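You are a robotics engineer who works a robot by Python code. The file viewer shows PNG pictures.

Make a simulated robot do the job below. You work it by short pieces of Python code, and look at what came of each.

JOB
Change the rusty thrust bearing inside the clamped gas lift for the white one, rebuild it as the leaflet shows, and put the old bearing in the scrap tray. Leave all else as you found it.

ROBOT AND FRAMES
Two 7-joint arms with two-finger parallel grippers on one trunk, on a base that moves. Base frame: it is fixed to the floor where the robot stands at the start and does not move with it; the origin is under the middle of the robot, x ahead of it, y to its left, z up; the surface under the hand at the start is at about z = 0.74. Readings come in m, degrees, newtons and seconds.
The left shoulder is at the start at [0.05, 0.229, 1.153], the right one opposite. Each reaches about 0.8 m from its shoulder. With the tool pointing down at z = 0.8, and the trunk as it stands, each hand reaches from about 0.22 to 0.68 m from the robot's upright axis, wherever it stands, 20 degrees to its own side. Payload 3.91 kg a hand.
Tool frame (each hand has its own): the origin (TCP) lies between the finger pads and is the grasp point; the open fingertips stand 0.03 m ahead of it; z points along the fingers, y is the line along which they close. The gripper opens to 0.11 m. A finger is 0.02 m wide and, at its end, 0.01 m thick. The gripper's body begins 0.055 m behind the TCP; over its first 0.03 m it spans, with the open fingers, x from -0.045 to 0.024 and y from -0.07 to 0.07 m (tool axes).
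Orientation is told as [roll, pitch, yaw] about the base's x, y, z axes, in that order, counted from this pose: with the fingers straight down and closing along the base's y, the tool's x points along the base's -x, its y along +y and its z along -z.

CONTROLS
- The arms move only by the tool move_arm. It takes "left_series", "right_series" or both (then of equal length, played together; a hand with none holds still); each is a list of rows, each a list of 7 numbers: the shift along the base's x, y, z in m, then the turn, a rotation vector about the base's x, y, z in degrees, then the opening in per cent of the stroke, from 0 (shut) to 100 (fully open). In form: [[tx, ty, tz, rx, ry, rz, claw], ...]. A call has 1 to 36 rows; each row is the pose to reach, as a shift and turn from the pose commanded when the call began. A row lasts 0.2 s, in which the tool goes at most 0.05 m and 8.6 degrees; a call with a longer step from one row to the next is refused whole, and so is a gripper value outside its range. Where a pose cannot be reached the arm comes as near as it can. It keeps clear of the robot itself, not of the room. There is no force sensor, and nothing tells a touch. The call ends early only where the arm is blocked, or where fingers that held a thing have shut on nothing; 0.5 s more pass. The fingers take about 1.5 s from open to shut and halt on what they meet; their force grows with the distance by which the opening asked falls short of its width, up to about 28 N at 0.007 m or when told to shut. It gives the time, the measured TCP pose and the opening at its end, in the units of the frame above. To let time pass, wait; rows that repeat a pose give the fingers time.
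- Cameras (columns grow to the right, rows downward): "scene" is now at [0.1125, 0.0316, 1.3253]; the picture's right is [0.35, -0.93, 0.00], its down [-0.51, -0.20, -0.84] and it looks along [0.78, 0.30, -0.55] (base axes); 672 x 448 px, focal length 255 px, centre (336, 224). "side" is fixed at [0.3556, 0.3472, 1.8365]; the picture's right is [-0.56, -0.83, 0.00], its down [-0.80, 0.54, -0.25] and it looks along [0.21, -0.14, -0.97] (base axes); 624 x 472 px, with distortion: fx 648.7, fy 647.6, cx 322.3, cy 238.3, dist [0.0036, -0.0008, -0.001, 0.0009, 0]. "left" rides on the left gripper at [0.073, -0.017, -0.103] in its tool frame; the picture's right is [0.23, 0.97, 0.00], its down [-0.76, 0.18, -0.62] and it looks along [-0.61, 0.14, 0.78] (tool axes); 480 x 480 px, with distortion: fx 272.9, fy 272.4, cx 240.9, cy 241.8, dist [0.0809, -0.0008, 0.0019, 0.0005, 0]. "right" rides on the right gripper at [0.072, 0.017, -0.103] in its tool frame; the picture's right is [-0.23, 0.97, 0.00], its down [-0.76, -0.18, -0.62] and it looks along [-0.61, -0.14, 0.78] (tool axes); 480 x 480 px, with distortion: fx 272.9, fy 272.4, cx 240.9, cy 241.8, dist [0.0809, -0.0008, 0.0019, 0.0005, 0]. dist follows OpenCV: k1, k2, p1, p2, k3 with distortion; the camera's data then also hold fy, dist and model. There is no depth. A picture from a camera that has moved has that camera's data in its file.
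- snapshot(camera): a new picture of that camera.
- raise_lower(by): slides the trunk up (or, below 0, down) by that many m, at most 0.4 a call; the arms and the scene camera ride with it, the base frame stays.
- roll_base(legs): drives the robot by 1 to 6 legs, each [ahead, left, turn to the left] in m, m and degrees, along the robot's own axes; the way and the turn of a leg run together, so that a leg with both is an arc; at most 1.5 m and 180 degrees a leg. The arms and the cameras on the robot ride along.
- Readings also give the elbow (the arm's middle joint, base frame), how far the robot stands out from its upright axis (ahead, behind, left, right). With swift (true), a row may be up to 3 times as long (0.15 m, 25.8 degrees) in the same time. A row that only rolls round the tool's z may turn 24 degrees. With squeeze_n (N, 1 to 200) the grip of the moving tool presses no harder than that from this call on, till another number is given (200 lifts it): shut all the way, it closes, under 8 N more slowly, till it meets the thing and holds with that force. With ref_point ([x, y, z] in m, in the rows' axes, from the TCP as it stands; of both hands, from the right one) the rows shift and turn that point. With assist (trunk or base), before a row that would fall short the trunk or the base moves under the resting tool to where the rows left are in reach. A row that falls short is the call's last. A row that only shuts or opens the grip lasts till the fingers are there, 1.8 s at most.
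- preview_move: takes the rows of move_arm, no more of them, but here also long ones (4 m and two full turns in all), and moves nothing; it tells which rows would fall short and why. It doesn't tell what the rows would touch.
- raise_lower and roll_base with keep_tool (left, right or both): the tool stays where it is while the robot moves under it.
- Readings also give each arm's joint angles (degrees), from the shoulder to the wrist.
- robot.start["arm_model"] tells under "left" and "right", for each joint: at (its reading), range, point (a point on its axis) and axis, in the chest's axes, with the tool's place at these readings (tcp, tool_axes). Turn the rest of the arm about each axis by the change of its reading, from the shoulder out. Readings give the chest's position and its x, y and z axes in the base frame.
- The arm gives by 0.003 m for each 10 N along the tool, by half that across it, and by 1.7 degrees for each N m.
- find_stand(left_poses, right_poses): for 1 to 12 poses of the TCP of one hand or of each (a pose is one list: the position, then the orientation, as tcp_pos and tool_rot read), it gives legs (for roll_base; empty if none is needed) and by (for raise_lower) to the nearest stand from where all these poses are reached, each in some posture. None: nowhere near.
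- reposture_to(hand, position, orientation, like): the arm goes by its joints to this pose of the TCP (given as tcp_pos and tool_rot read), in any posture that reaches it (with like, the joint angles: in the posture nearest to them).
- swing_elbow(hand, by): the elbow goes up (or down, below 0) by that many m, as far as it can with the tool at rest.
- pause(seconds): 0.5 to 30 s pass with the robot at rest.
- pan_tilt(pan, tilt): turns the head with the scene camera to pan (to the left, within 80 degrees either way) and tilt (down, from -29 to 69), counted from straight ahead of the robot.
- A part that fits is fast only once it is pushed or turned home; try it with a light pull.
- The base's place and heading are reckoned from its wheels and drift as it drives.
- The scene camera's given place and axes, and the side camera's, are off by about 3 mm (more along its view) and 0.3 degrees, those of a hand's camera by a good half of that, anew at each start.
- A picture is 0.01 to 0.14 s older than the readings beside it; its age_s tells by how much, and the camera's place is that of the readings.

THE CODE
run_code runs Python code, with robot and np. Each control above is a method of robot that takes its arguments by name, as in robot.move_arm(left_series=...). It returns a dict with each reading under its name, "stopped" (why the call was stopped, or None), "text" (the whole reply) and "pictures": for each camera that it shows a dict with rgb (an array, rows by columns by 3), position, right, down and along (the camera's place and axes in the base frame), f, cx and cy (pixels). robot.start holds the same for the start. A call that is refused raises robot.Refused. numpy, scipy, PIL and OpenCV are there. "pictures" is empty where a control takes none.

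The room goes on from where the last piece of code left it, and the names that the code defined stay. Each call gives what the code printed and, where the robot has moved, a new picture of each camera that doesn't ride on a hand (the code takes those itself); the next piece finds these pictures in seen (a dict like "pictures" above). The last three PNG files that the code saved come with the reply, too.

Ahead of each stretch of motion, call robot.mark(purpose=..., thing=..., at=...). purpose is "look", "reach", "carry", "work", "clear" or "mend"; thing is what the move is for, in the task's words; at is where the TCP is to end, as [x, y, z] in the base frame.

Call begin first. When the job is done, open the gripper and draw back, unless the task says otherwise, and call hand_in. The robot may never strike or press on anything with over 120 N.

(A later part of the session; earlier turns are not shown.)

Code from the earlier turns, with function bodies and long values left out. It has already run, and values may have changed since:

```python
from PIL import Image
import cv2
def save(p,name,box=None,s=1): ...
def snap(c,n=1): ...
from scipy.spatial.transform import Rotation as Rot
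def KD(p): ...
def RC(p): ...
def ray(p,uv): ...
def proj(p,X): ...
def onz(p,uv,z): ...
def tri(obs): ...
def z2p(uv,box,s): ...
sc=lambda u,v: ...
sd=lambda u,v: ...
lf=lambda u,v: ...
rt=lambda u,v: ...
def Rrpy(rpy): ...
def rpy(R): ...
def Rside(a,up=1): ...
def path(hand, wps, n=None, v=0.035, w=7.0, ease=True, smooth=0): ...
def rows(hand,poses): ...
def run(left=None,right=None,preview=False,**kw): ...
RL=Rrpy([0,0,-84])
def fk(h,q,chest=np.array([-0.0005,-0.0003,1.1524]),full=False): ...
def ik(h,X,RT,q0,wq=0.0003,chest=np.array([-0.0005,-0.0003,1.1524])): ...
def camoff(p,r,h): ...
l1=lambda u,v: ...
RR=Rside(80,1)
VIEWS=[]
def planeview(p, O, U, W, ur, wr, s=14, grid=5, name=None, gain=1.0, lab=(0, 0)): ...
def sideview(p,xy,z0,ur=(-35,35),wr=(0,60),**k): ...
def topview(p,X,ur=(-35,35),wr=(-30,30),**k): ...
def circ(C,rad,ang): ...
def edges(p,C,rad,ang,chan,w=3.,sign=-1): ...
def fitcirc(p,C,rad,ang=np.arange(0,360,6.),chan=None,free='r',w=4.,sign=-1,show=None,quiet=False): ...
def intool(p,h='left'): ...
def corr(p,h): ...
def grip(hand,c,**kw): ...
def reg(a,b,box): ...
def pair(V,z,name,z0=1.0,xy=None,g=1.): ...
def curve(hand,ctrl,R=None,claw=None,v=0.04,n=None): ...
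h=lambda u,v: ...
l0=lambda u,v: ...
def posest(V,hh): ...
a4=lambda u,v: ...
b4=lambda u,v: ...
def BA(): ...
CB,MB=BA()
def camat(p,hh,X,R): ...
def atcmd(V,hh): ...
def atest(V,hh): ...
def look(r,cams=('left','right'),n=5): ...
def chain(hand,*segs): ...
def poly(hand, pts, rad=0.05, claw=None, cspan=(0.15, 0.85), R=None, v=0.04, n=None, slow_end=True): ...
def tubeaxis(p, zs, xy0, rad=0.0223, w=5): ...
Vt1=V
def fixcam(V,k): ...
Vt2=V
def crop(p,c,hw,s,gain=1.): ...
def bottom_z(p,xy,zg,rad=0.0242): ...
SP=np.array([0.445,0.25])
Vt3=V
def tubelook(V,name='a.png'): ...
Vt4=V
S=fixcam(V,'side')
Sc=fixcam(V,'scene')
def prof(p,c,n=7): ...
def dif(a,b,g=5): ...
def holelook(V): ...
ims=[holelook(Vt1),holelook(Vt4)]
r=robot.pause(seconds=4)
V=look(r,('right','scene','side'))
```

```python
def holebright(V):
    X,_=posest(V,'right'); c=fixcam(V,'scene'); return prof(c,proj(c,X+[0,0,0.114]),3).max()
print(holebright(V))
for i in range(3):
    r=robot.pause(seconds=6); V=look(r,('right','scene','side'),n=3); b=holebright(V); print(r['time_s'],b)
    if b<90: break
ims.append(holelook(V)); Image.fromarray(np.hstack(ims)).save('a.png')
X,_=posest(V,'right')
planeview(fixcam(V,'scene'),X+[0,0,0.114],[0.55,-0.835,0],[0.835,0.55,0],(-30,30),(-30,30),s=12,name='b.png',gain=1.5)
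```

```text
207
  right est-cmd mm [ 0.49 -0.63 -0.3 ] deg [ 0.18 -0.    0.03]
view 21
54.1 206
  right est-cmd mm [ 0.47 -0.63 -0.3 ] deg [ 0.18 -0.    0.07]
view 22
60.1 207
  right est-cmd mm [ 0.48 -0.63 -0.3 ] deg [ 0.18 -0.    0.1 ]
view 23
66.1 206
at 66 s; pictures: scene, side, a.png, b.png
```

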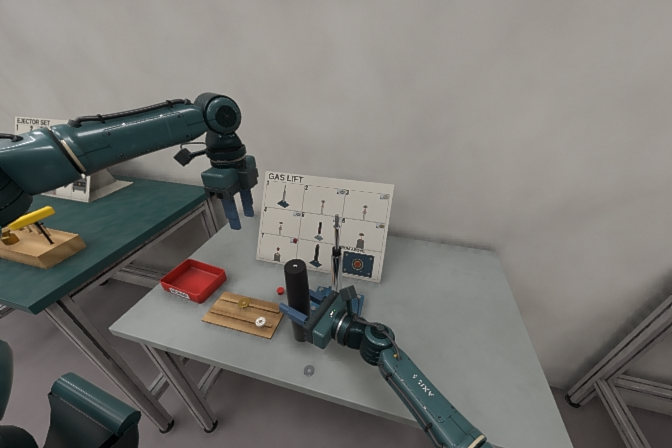

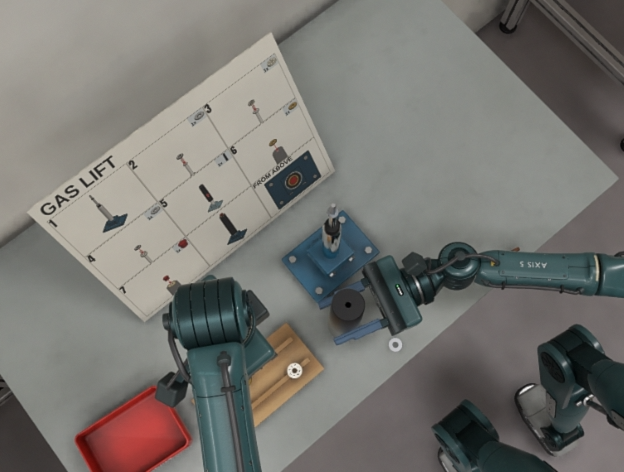

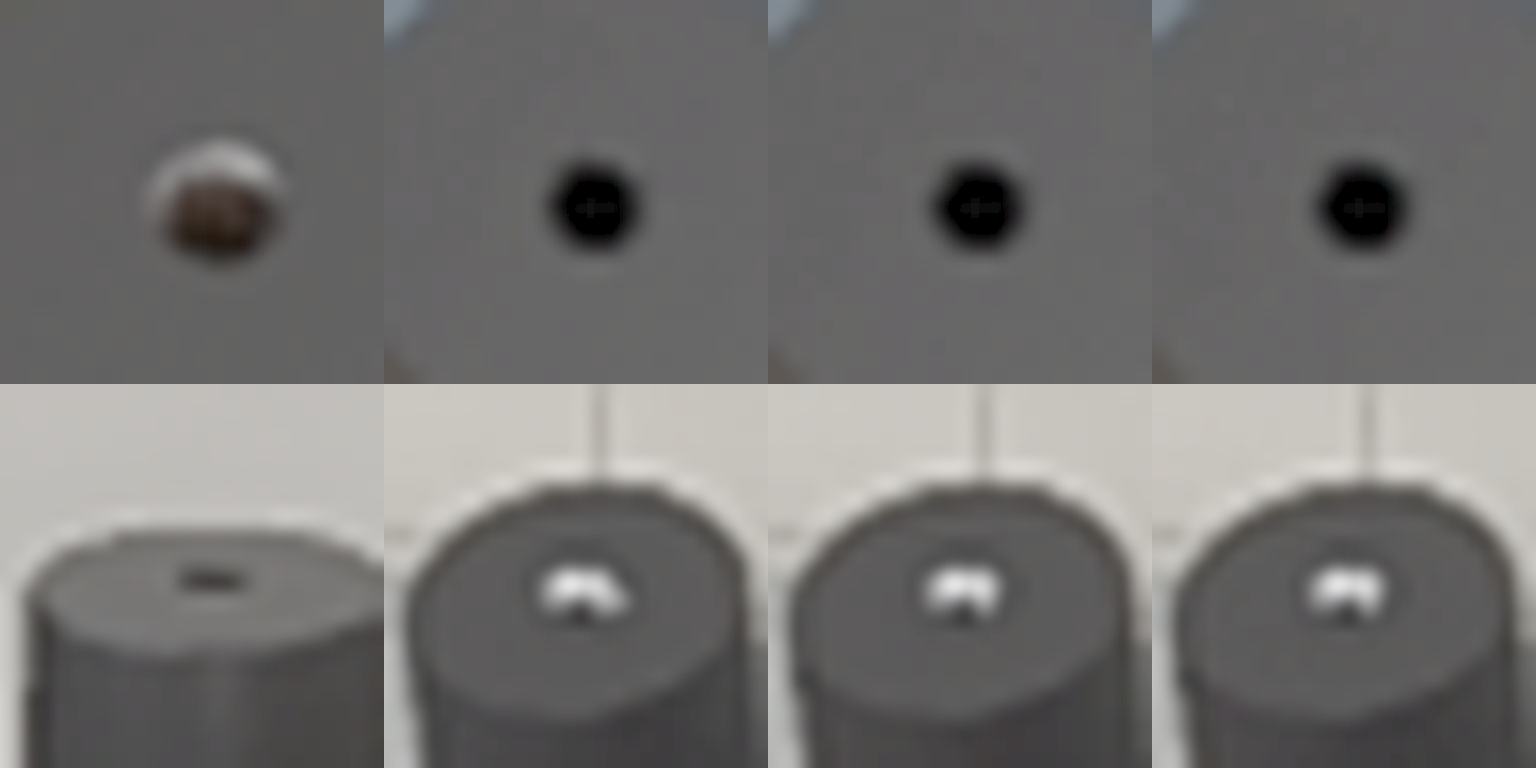

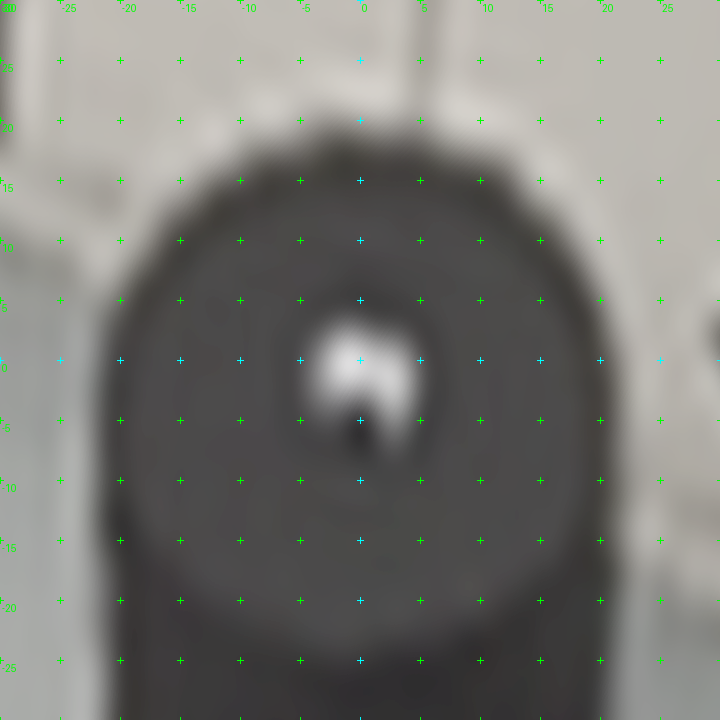

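```python
robot.mark(purpose="mend",thing="last steel washer: tap it out of the tube",at=[*SP,0.854])
ps=[[np.r_[SP,z],RR,0] for z in (0.870,0.885,0.8535)]
r=run(right=ps); V=look(r,('right','scene','side'),n=3); print(holebright(V))
ims=[ims[-1],holelook(V)]; Image.fromarray(np.hstack(ims)).save('a.png')
```

```text
right cmd [0.445  0.25   0.8535] read [0.4452, 0.2486, 0.8548] [-177.8, 89.7, 82.3] open 0.0479 q [31.8, -8.9, -55.4, 58.3, -58.7, 29.6, -101.4]
t 67.1 stopped None chest [0.0, -0.0014, 1.1515] base [-0.001, 0.0001, -0.1]
  right est-cmd mm [ 0.34 -1.59  0.96] deg [0.29 0.01 0.07]
view 24
156
at 67 s; pictures: scene, side, a.png
```

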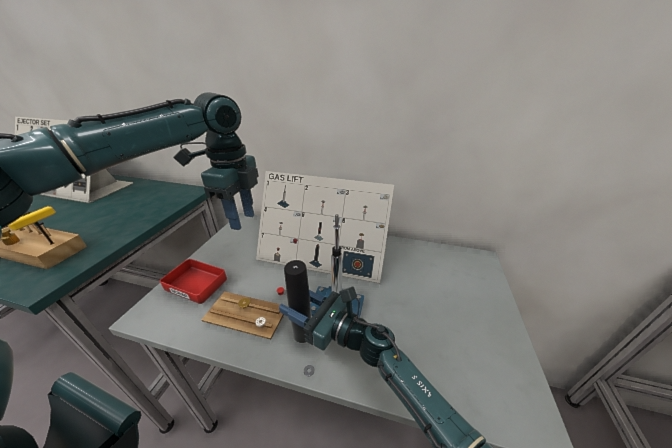

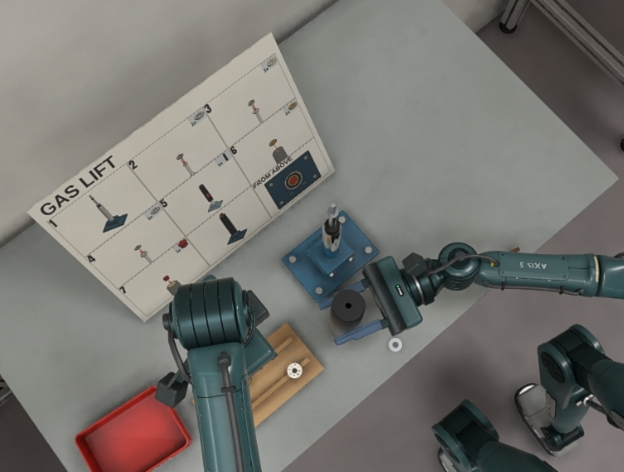

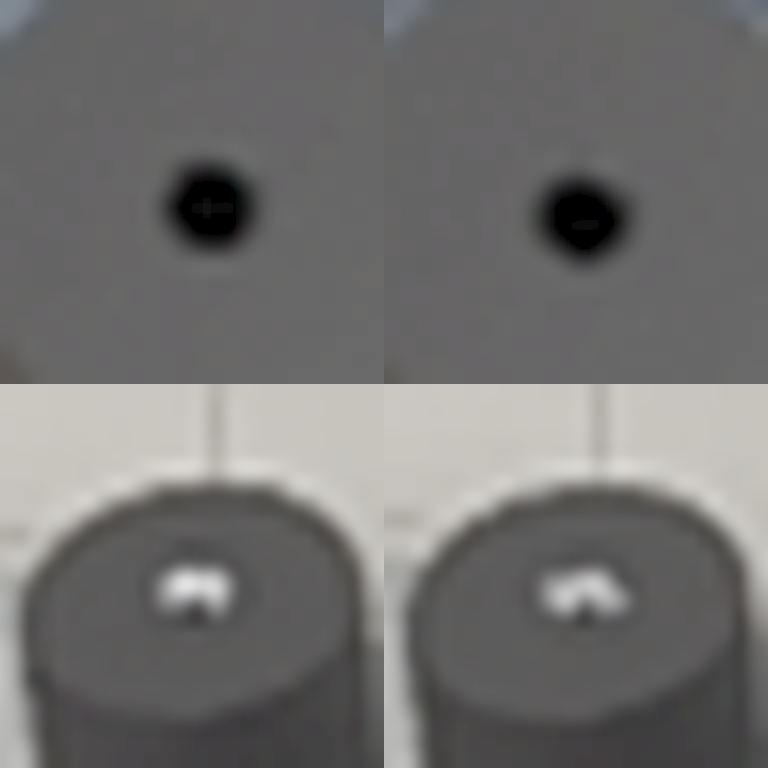

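```python
robot.mark(purpose="mend",thing="fallen washers and bearing: pass over the tube's top hole on the way",at=[0.447,0.262,1.03])
pl=poly('left',[[0.447,0.262,1.03]],claw=32)
pr=poly('right',[[*SP,0.856]],n=len(pl))
pv=run(pl,pr,preview=True)
if 'every row' in pv['text']:
    r=run(pl,pr); V=look(r,('left','right','scene','side'),n=8)
    X,_=posest(V,'right')
    topview(atest(V,'left'),X+[0,0,0.114],name='a.png',gain=1.5); save(V['left'],'b.png',s=2)
```

```text
every row is in reach
left cmd [0.447 0.262 1.03 ] read [0.4489, 0.262, 1.0299] [0.0, 0.1, -83.9] open 0.0373 q [109.4, 55.2, -102.5, 104.4, 101.5, -90.8, -35.8]
right cmd [0.445 0.25  0.856] read [0.4454, 0.2477, 0.854] [-144.8, 89.9, 115.3] open 0.0479 q [32.0, -9.0, -55.5, 58.1, -58.8, 29.5, -101.2]
t 68.6 stopped None chest [0.0, -0.0007, 1.1524] base [-0.001, 0.0001, -0.1]
  left est-cmd mm [ 1.36 -0.04  0.39] deg [ 0.04 -0.01  0.07]
  right est-cmd mm [ 0.58 -1.35 -1.08] deg [0.12 0.07 0.07]
view 25
at 69 s; pictures: scene, side, a.png, b.png
```

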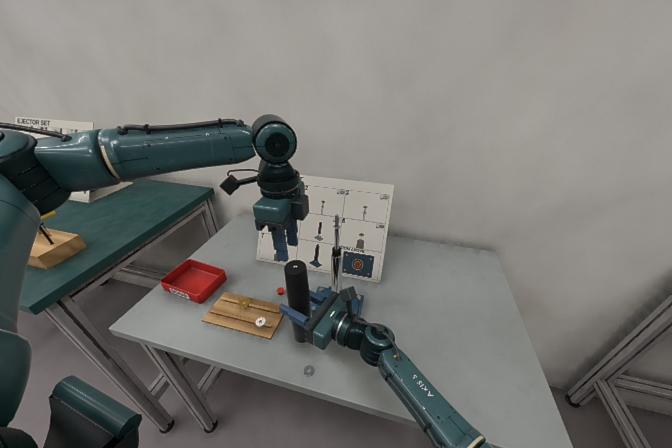

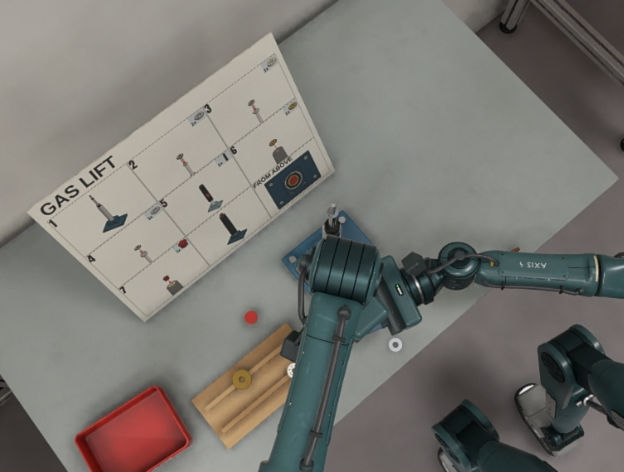

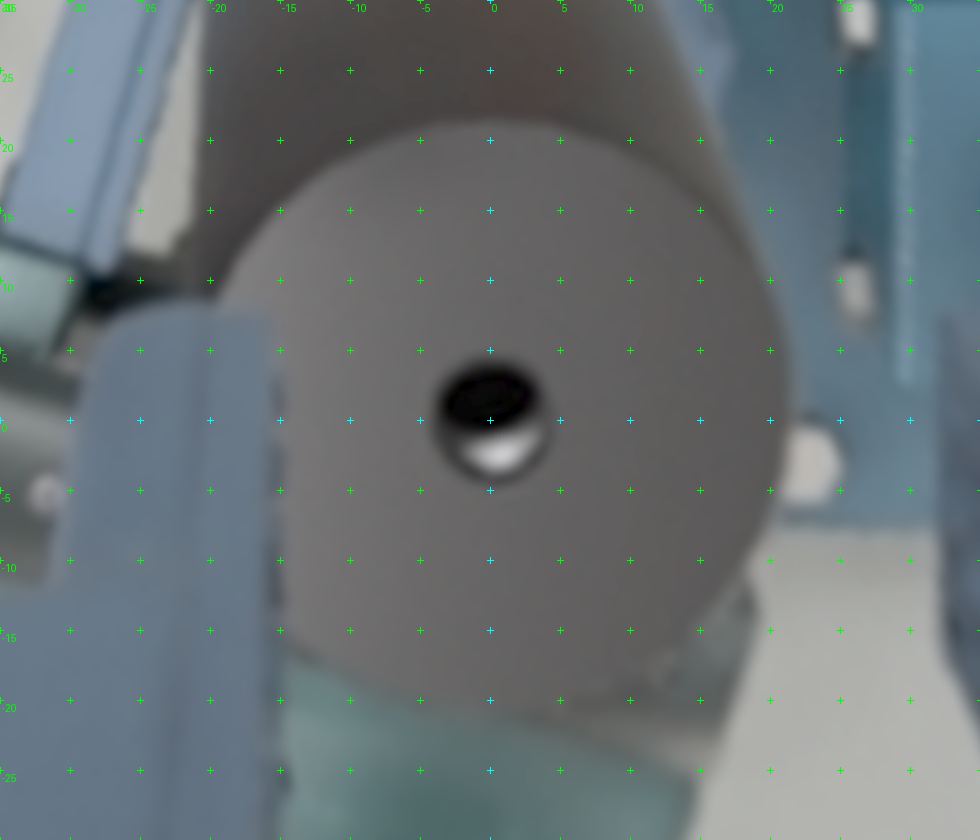

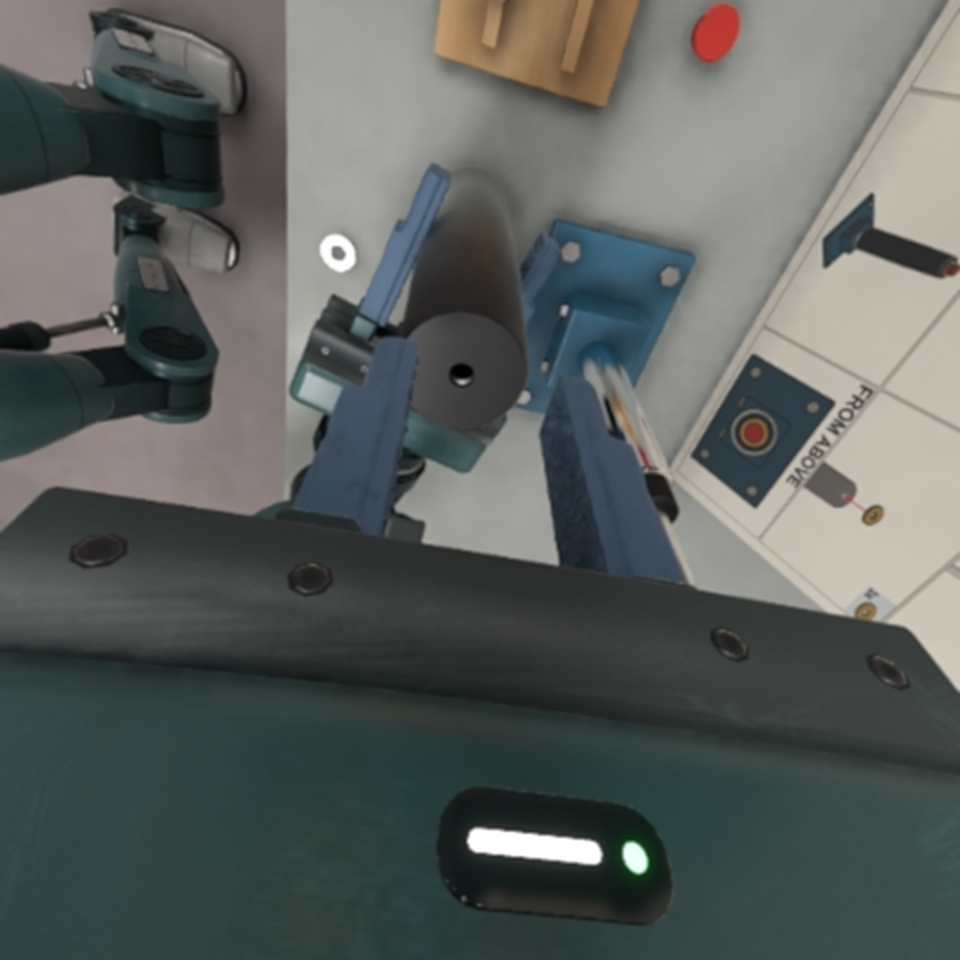

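```python
V25=V
robot.mark(purpose="mend",thing="last steel washer: tap it out of the tube",at=[*SP,0.856])
pr=[[np.r_[SP,z],RR,0] for z in (0.862,0.882,0.897,0.8485,0.8485,0.856)]
pl=[[np.array([0.447,0.262,z]),RL,32] for z in (1.05,1.07,1.08,1.08,1.08,1.08)]
r=run(pl,pr,squeeze_n=18); V=look(r,('left','right','scene','side'),n=6); print(holebright(V))
X,_=posest(V,'right')
topview(atest(V,'left'),X+[0,0,0.114],name='a.png',gain=1.5)
```

```text
left cmd [0.447 0.262 1.08 ] read [0.4464, 0.2624, 1.0808] [0.0, 0.0, -84.0] open 0.0373 q [115.1, 54.1, -101.0, 102.1, 106.2, -96.2, -36.4]
right cmd [0.445 0.25  0.856] read [0.4462, 0.2517, 0.8568] [-130.8, 89.9, 129.4] open 0.048 q [32.8, -8.7, -56.9, 58.5, -57.5, 28.5, -101.0]
t 70.8 stopped None chest [0.0011, 0.0007, 1.1513] base [-0.001, 0.0001, -0.1]
  left est-cmd mm [-1.32  0.4   0.66] deg [-0.01 -0.01  0.04]
  right est-cmd mm [0.88 1.48 1.32] deg [0.1  0.09 0.07]
view 26
180
at 71 s; pictures: scene, side, a.png
```

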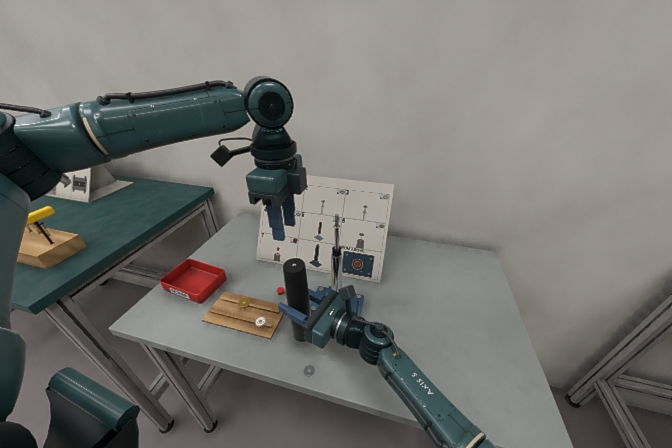

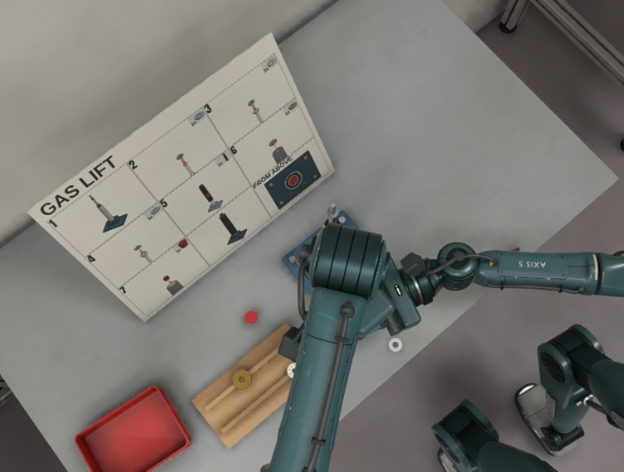

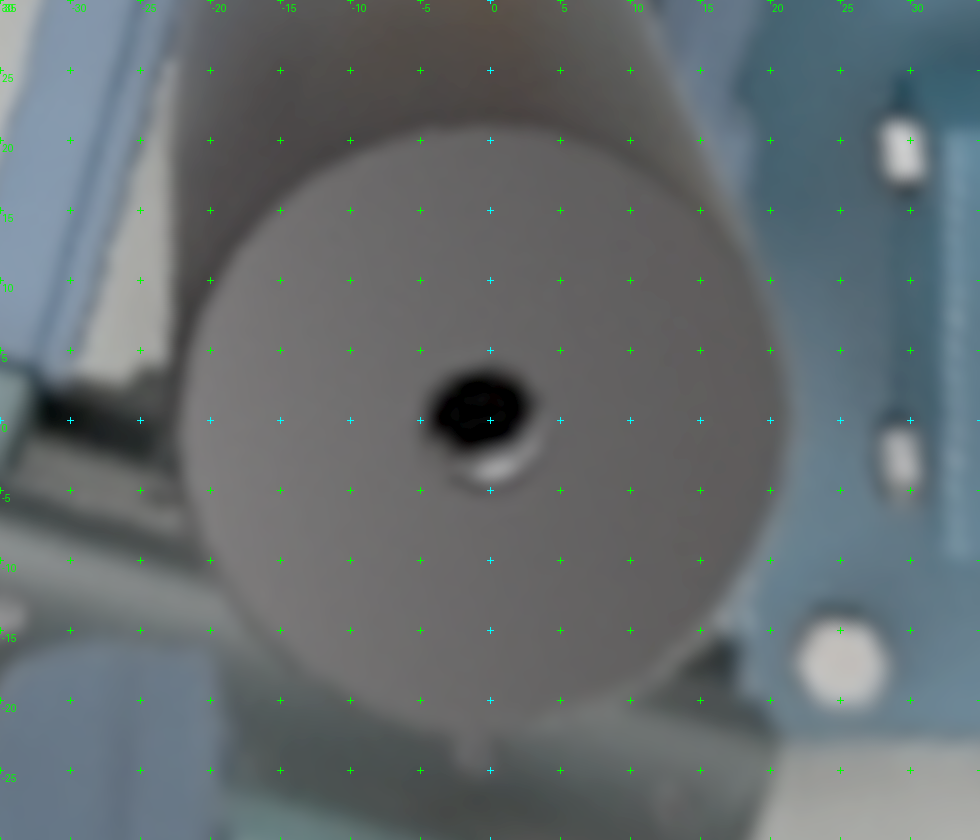

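```python
PK=np.array([0.62,-0.07]); RP=Rside(55,1)
pr=poly('right',[[0.446,0.235,0.866],[0.455,0.05,0.866],[0.612,-0.064,0.866],[*PK,0.8565]],rad=[0.008,0.07,0.006],R=RP,v=0.036)
print(np.array([p[0] for p in pr]))
q=r['right_joint angles']
for p,R,c in pr: q,e=ik('right',p,R,q); print(np.round(q),fk('right',q,full=True)[2][3])
pv=run(right=pr,preview=True)
if 'every row' in pv['text']:
    robot.mark(purpose="carry",thing="outer tube, aside to the right",at=[*PK,0.8565])
    r=run(right=pr,squeeze_n=200); V=look(r,('left','right','scene','side'),n=6); print(holebright(V))
    S=fixcam(V,'side'); Sc=fixcam(V,'scene'); Xb=[0.385,-0.065,0.752]
    Image.fromarray(np.hstack([crop(S,proj(S,Xb),24,16,1.2)[:,100:-100],crop(Sc,proj(Sc,Xb),24,16,1.2)[:,100:-100],holelook(V)])).save('a.png')
    save(V['left'],'b.png',s=2); save(V['right'],'c.png',s=2)
```

```text
[[ 0.4456  0.2412  0.8618]
 [ 0.4469  0.2174  0.866 ]
 [ 0.4486  0.1823  0.866 ]
 [ 0.4503  0.1472  0.866 ]
 [ 0.4522  0.1121  0.866 ]
 [ 0.4594  0.0777  0.866 ]
 [ 0.4749  0.0463  0.866 ]
 [ 0.498   0.0199  0.866 ]
 [ 0.5259 -0.0015  0.866 ]
 [ 0.5544 -0.0222  0.866 ]
 [ 0.5829 -0.0428  0.866 ]
 [ 0.6042 -0.0583  0.866 ]
 [ 0.6159 -0.0669  0.8613]
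 [ 0.62   -0.07    0.8565]]
[ 33.  -6. -58.  62. -58.  27. -99.] [ 0.224  -0.1781  0.9006]
[ 32.  -1. -59.  68. -59.  24. -95.] [ 0.2226 -0.2041  0.8957]
[ 31.   5. -59.  75. -59.  22. -93.] [ 0.216  -0.2372  0.8903]
[ 29.  10. -58.  81. -59.  21. -92.] [ 0.2069 -0.2676  0.8874]
[ 27.  15. -56.  86. -58.  20. -92.] [ 0.1955 -0.2953  0.8863]
[ 25.  19. -53.  89. -57.  21. -92.] [ 0.1849 -0.3172  0.887 ]
[ 24.  22. -50.  89. -55.  22. -93.] [ 0.1792 -0.3309  0.8891]
[ 24.  23. -47.  86. -54.  25. -94.] [ 0.1806 -0.3362  0.8919]
[ 26.  22. -44.  82. -52.  27. -95.] [ 0.1883 -0.3347  0.8953]
[ 28.  22. -41.  77. -51.  29. -97.] [ 0.1984 -0.3313  0.8996]
[ 30.  21. -39.  71. -50.  32. -98.] [ 0.2105 -0.3264  0.9051]
[ 32.  20. -37.  66. -49.  34. -99.] [ 0.2209 -0.3216  0.9104]
[  33.   18.  -36.   62.  -48.   36. -101.] [ 0.2267 -0.3161  0.9125]
[  34.   18.  -35.   60.  -48.   37. -103.] [ 0.2287 -0.3123  0.9127]
every row is in reach
right cmd [ 0.62   -0.07    0.8565] read [0.6208, -0.0688, 0.8565] [96.8, 89.7, -28.2] open 0.0479 q [33.2, 17.3, -34.2, 60.3, -49.2, 36.7, -102.2]
t 74.2 stopped None chest [0.0012, 0.0006, 1.1513] base [-0.001, 0.0001, -0.1]
  left est-cmd mm [-1.29  0.27  0.63] deg [-0.01 -0.01  0.04]
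  right est-cmd mm [0.57 0.57 0.17] deg [-0.09 -0.22 -0.13]
view 27
231
at 74 s; pictures: scene, side, a.png, b.png, c.png
```

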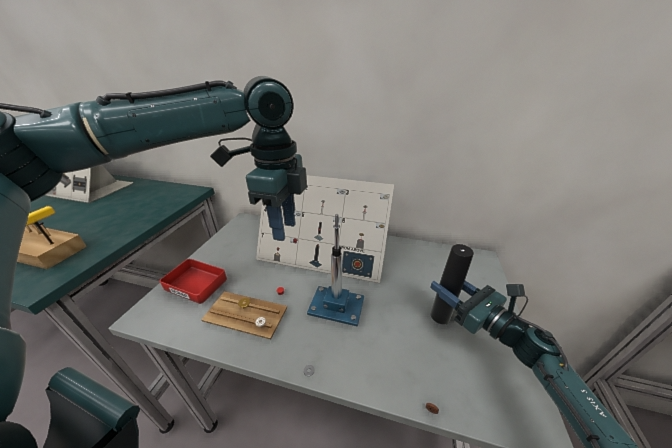

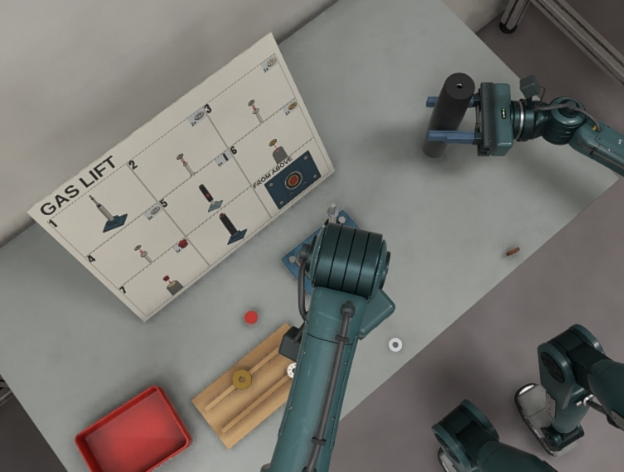

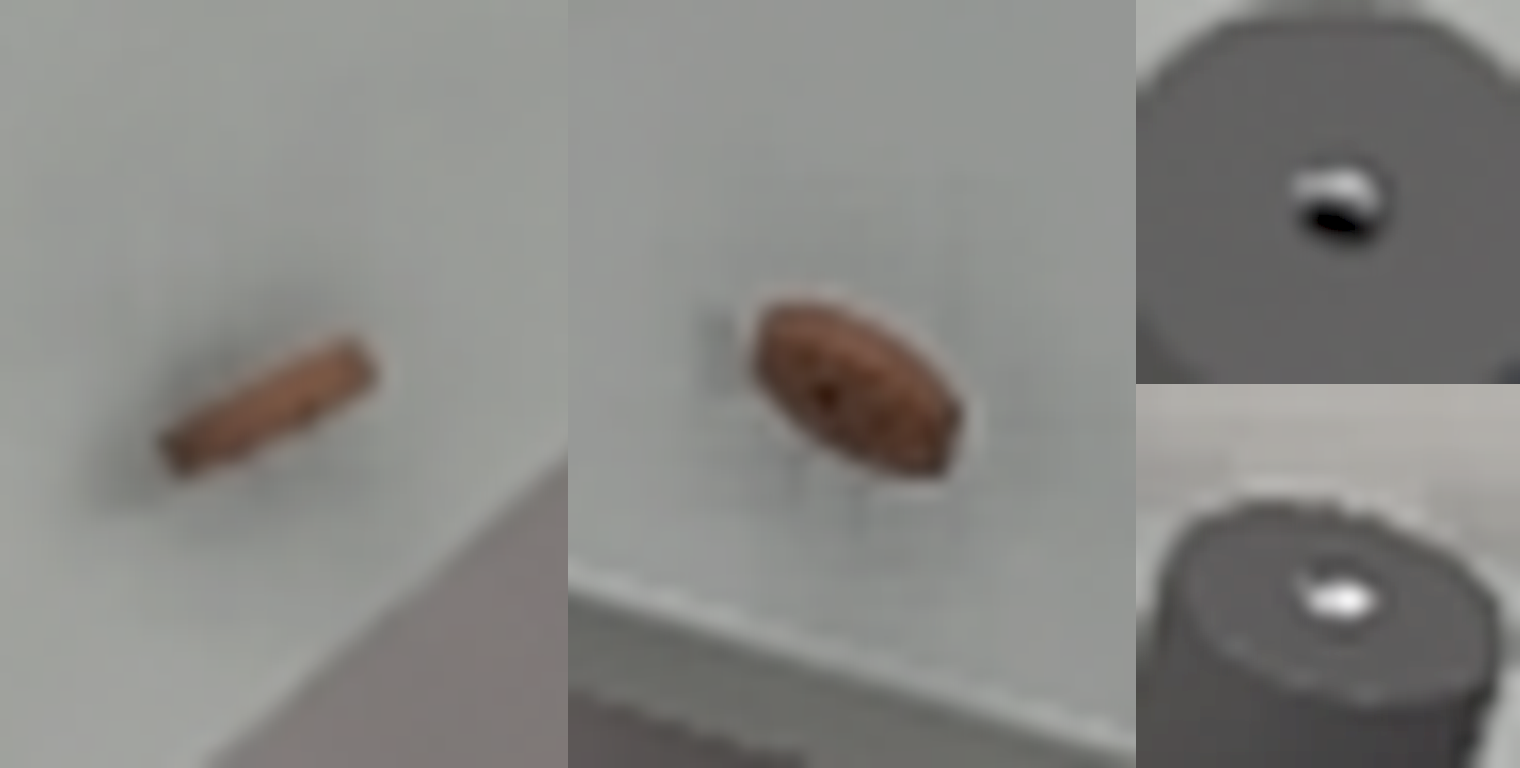

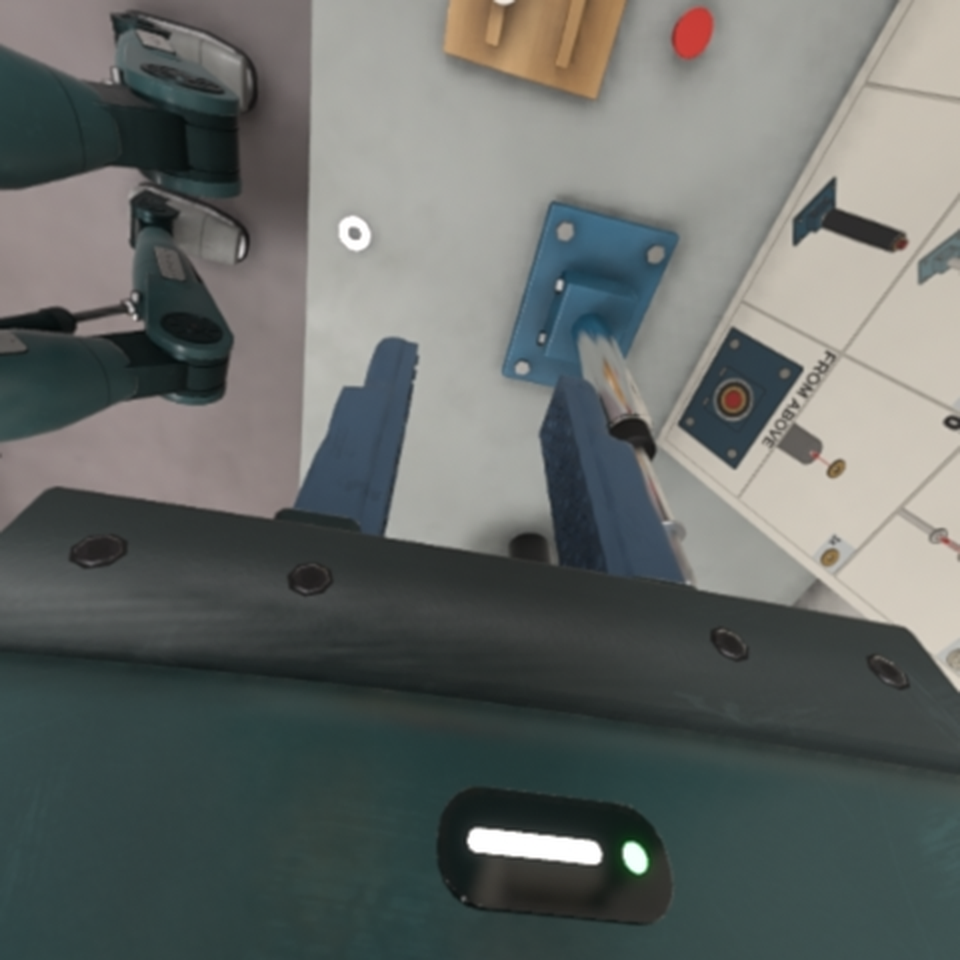

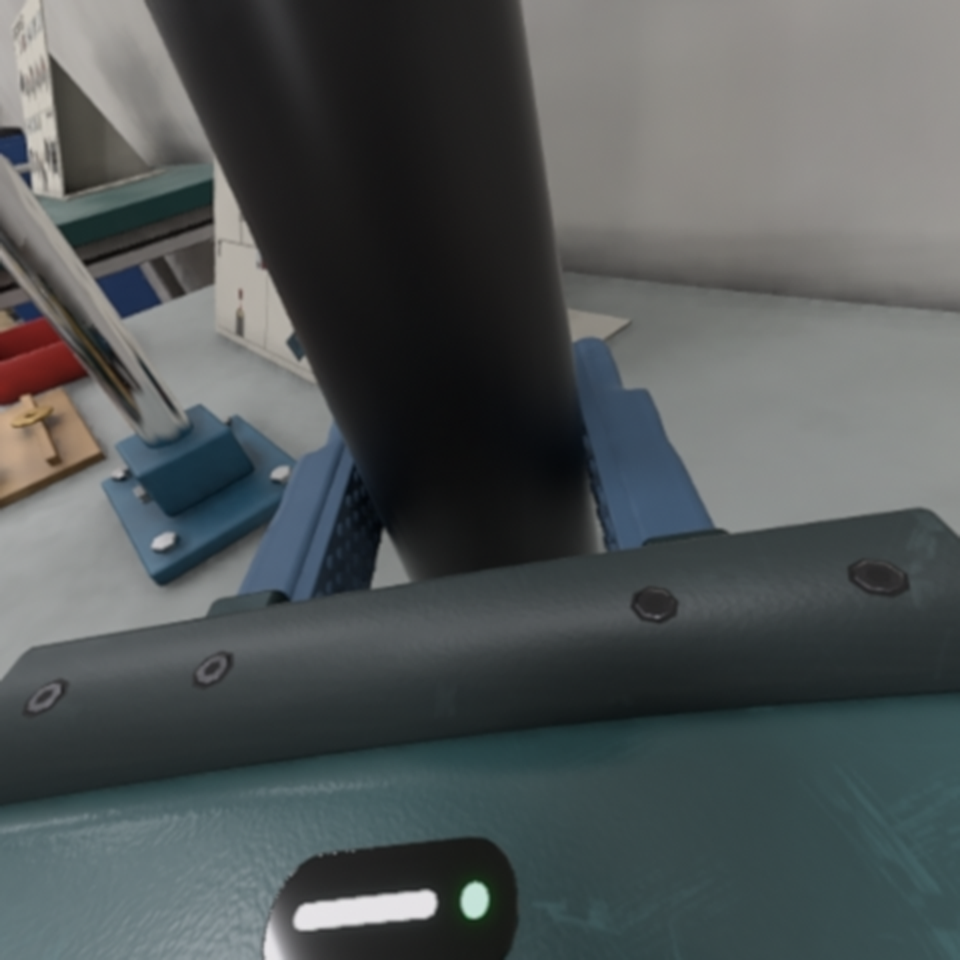

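```python
V27=V
def blob(p,c,hw=14):
    c=np.round(c).astype(int); a=p['rgb'][c[1]-hw:c[1]+hw,c[0]-hw:c[0]+hw].astype(float); m=np.clip((np.median(a[...,2])-a[...,2]-15)/30,0,1)
    yy,xx=np.mgrid[:2*hw,:2*hw]; mu=np.array([(m*xx).sum(),(m*yy).sum()])/m.sum(); d=np.stack([xx-mu[0],yy-mu[1]]); C=np.einsum('iab,jab,ab->ij',d,d,m)/m.sum()
    return mu+c-hw,np.linalg.eigh(C)[1][:,1]
u1,e1=blob(S,proj(S,Xb)); u2,e2=blob(Sc,proj(Sc,Xb))
XB,res=tri([(S,u1),(Sc,u2)]); print(XB,res,onz(S,u1,0.752),onz(Sc,u2,0.752))
d=onz(S,u1+5*e1,0.752)-onz(S,u1-5*e1,0.752); print('azimuth',np.degrees(np.arctan2(d[1],d[0]))%180)
XB=(onz(S,u1,0.752)+onz(Sc,u2,0.752))/2
RB=Rrpy([0,0,-86])
pl=poly('left',[[*XB[:2],0.93],[*XB[:2],0.81]],rad=[(0.15,0.09)],R=RB,claw=22)
run(pl+[[np.r_[XB[:2],0.774],RB,22]],preview=True)
q=r['left_joint angles']
for p,R,c in pl: q,e=ik('left',p,R,q)
print(np.round(q),e,fk('left',q,full=True)[2])
print(fitcirc(atest(V25,'left'),[0.3688,0.1954,0.7425],0.011,chan=[.3,.6,.1]),fitcirc(atest(V27,'left'),[0.3688,0.1954,0.7425],0.011,chan=[.3,.6,.1]))
```

```text
[ 0.3842 -0.0633  0.7505] [array([ 0.3, -0.5]), array([-0.5,  0.1])] [ 0.3837 -0.0618  0.752 ] [ 0.384 -0.064  0.752]
azimuth 38.226044727959575
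every row is in reach
[  86.    0. -114.   87.   87.  -66.    3.] 3.108438288768626e-07 [[ 0.0495  0.1643  1.1524]
 [ 0.0495  0.2287  1.1524]
 [ 0.1422  0.2288  1.1457]
 [ 0.3581  0.2108  1.122 ]
 [ 0.3799  0.1238  1.0823]
 [ 0.3839 -0.0628  1.    ]
 [ 0.3839 -0.0628  0.945 ]]
  circle [369.   194.07 742.5 ] dia 23.38 rms 0.188
  circle [368.52 194.53 742.5 ] dia 23.44 rms 0.183
(array([0.369 , 0.1941, 0.7425]), np.float64(0.011690675625868898)) (array([0.3685, 0.1945, 0.7425]), np.float64(0.011719830229714904))
at 74 s; pictures: scene, side
```

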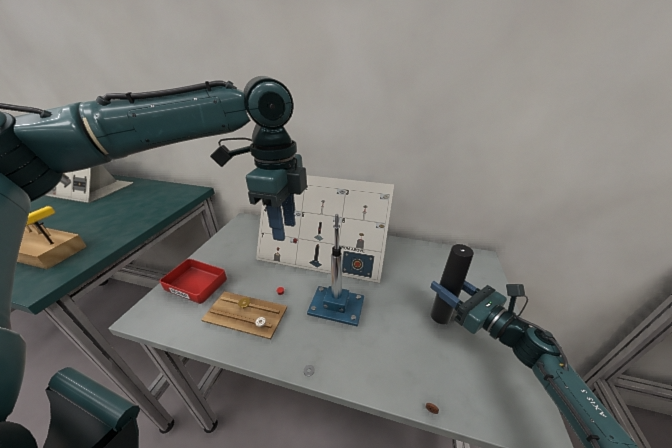

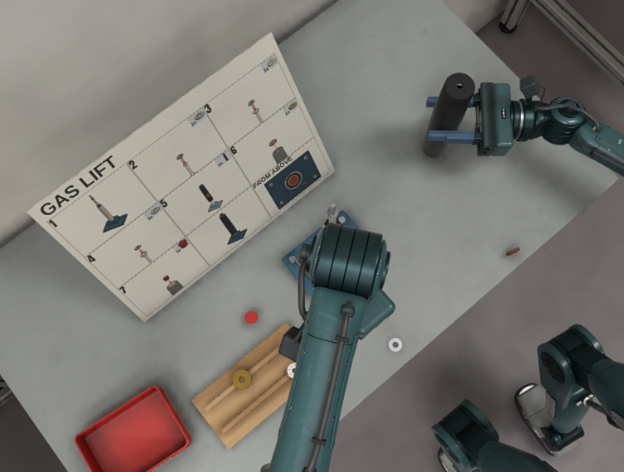

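```python
u1,e1=blob(S,proj(S,XB),9); u2,e2=blob(Sc,proj(Sc,XB),9)
print(tri([(S,u1),(Sc,u2)]),onz(S,u1,0.752),onz(Sc,u2,0.752))
d=onz(S,u1+5*e1,0.752)-onz(S,u1-5*e1,0.752); az=np.degrees(np.arctan2(d[1],d[0]))%180; print('azimuth',az)
XB=(onz(S,u1,0.752)+onz(Sc,u2,0.752))/2
assert 70<az<110
RB=Rrpy([0,0,az-180])
pl=poly('left',[[*XB[:2],0.93],[*XB[:2],0.805]],rad=[(0.15,0.09)],R=RB,claw=20)
robot.mark(purpose="mend",thing="rusty thrust bearing: pick it up from the table",at=[*XB[:2],0.775])
r=run(pl); V=look(r,('left','scene','side'))
planeview(atcmd(V,'left'),XB,RB[:,1],RB[:,0],(-35,35),(-35,25),name='a.png')
```

```text
(array([ 0.3858, -0.0643,  0.7476]), [array([ 0.2, -0.4]), array([-0.4,  0.1])]) [ 0.3854 -0.0619  0.752 ] [ 0.3841 -0.0642  0.752 ]
azimuth 81.0723817339112
left cmd [ 0.3848 -0.0631  0.805 ] read [0.3859, -0.0626, 0.8042] [-0.2, 0.0, -98.9] open 0.0228 q [84.2, 0.0, -113.4, 86.0, 85.6, -66.4, -10.8]
t 77.7 stopped None chest [0.0007, -0.0005, 1.1539] base [-0.001, 0.0001, -0.1]
  left est-cmd mm [ 0.81  0.18 -2.1 ] deg [0.   0.18 0.02]
view 28
at 78 s; pictures: scene, side, a.png
```

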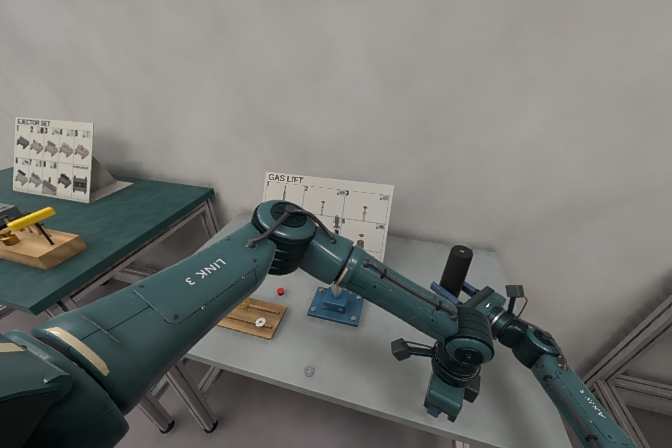

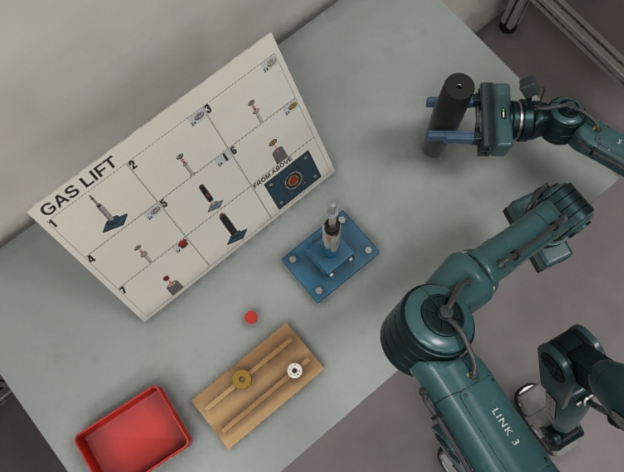

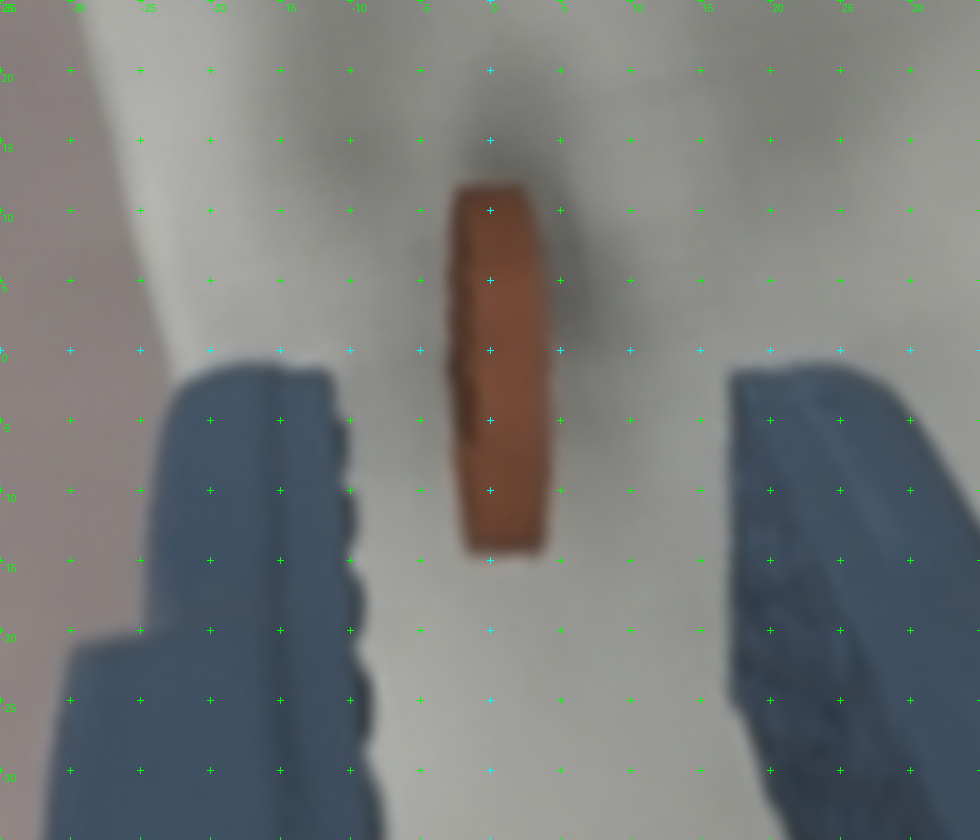

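```python
G=np.r_[XB[:2],0.777]+0.0005*RB[:,1]-0.001*RB[:,0]
r=run(poly('left',[G],claw=16,n=4))
r=grip('left',0,squeeze_n=15); V=look(r,('left',))
planeview(atcmd(V,'left'),XB,RB[:,1],RB[:,0],(-35,35),(-35,25),name='a.png')
S=fixcam(VIEWS[28],'side')
for uv in ((157,385),(192,440),(74,438)): print(onz(S,uv,0.775))
print(tri([(S,np.array([157,385.])),(CB['scene'],sc(455,660)[1])]),tri([(S,np.array([74,438.])),(CB['scene'],sc(232,594)[1])]))
RT=Rot.from_euler('y',-20,degrees=True).as_matrix()@Rrpy([0,0,-90])
TR=np.array([0.485,0.615,0.7455])-0.036*RT[:,2]; print(TR)
pl=poly('left',[[*G[:2],0.87],[0.40,0.3,0.88],[*TR[:2],0.87],TR],rad=[(0.06,0.08),0.12,(0.08,0.05)],R=RT,v=0.045)
print(len(pl)); pv=run(pl,preview=True)
```

```text
left cmd [ 0.3851 -0.0641  0.777 ] read [0.3848, -0.0649, 0.7756] [-0.4, 0.0, -98.8] open 0.0169 q [80.8, -1.3, -114.9, 82.5, 83.6, -64.7, -11.7]
t 79.0 stopped None chest [0.0007, -0.0005, 1.1539] base [-0.001, 0.0001, -0.1]
left cmd [ 0.3851 -0.0641  0.777 ] read [0.3844, -0.0654, 0.7759] [0.0, 0.3, -98.9] open 0.0059 q [80.9, -1.5, -115.0, 82.7, 83.3, -64.8, -11.2]
t 80.5 stopped None chest [0.0007, -0.0005, 1.1539] base [-0.001, 0.0001, -0.1]
  left est-cmd mm [-0.94 -1.39 -1.99] deg [ 0.23 -0.05 -0.  ]
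view 29
[0.5282 0.5526 0.775 ]
[0.4249 0.5498 0.775 ]
[0.5307 0.7016 0.775 ]
(array([0.5274, 0.5505, 0.7836]), [array([ 0.1, -0.5]), array([-0.2,  0.1])]) (array([0.5293, 0.7003, 0.7801]), [array([-0. ,  0.4]), array([ 0.2, -0.1])])
[0.4727 0.615  0.7793]
21
every row is in reach
at 81 s; pictures: scene, side, a.png
```

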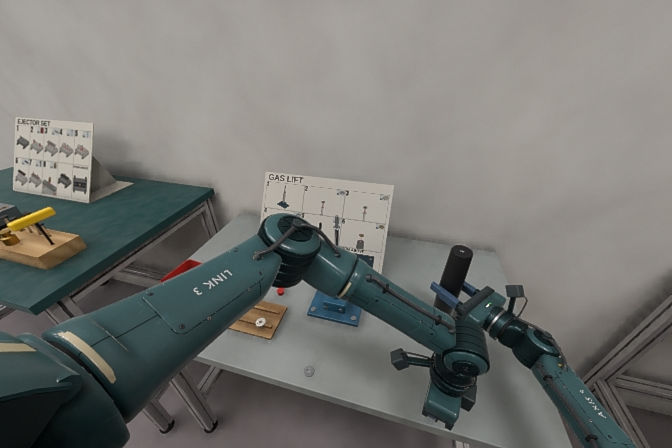

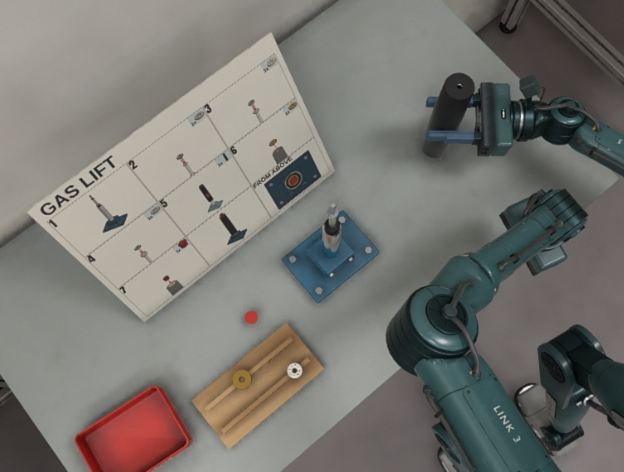

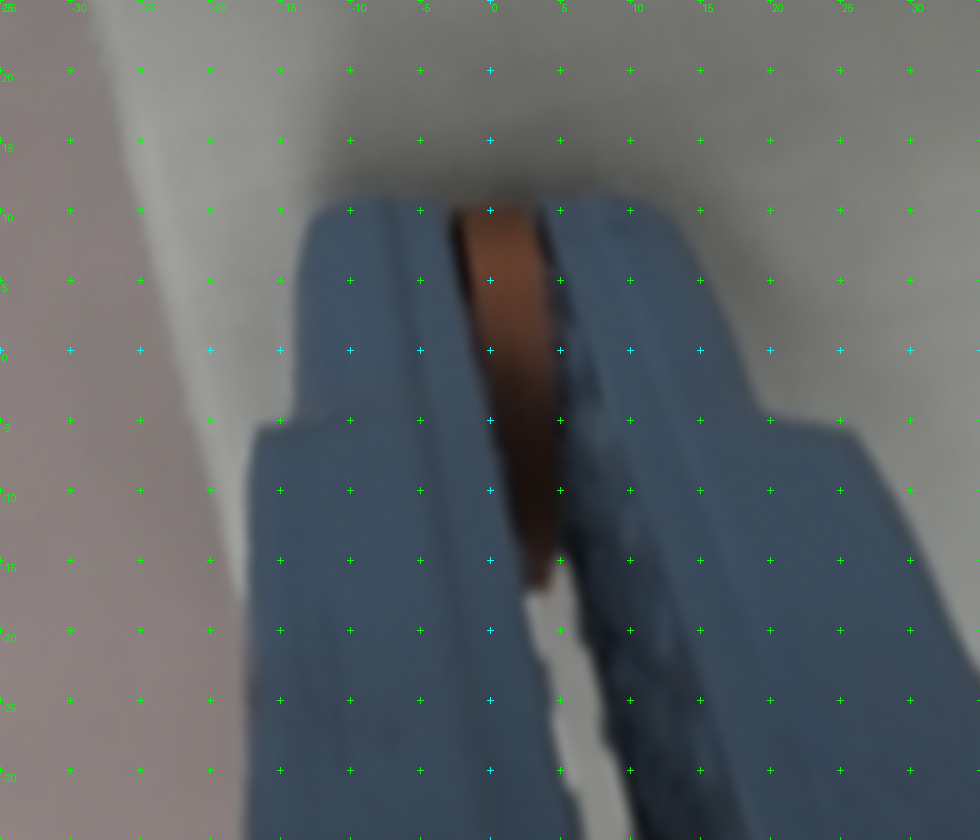

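```python
TR=np.array([0.487,0.615,0.748])-0.036*RT[:,2]
pl=poly('left',[[*G[:2],0.87],[0.40,0.3,0.88],[*TR[:2],0.87],TR],rad=[(0.06,0.08),0.12,(0.08,0.05)],R=RT,v=0.045)
robot.mark(purpose="carry",thing="rusty thrust bearing, to the scrap tray",at=TR.tolist())
r=run(pl); V=look(r,('left',),n=2); save(V['left'],'a.png',s=1.5)
if not r['stopped']:
    robot.mark(purpose="clear",thing="rusty thrust bearing",at=[*TR[:2],0.87])
    r=grip('left',20); V=look(r,('left',),n=2); save(V['left'],'b.png',s=1.5)
```

```text
left cmd [0.4747 0.615  0.7818] read [0.4758, 0.6151, 0.78] [20.1, 0.3, -89.8] open 0.0059 q [78.6, 68.2, -118.2, 54.0, 122.0, -38.2, -116.6]
t 85.2 stopped None chest [0.0001, 0.0002, 1.1525] base [-0.001, 0.0001, -0.1]
  left est-cmd mm [ 0.65 -0.59 -1.91] deg [0.19 0.01 0.19]
view 30
left cmd [0.4747 0.615  0.7818] read [0.476, 0.6152, 0.7799] [20.1, 0.3, -89.8] open 0.0222 q [78.6, 68.2, -118.2, 53.9, 122.0, -38.2, -116.6]
t 85.7 stopped None chest [0.0001, 0.0002, 1.1525] base [-0.001, 0.0001, -0.1]
  left est-cmd mm [ 0.79 -0.24 -1.92] deg [0.22 0.   0.22]
view 31
at 86 s; pictures: scene, side, a.png, b.png
```

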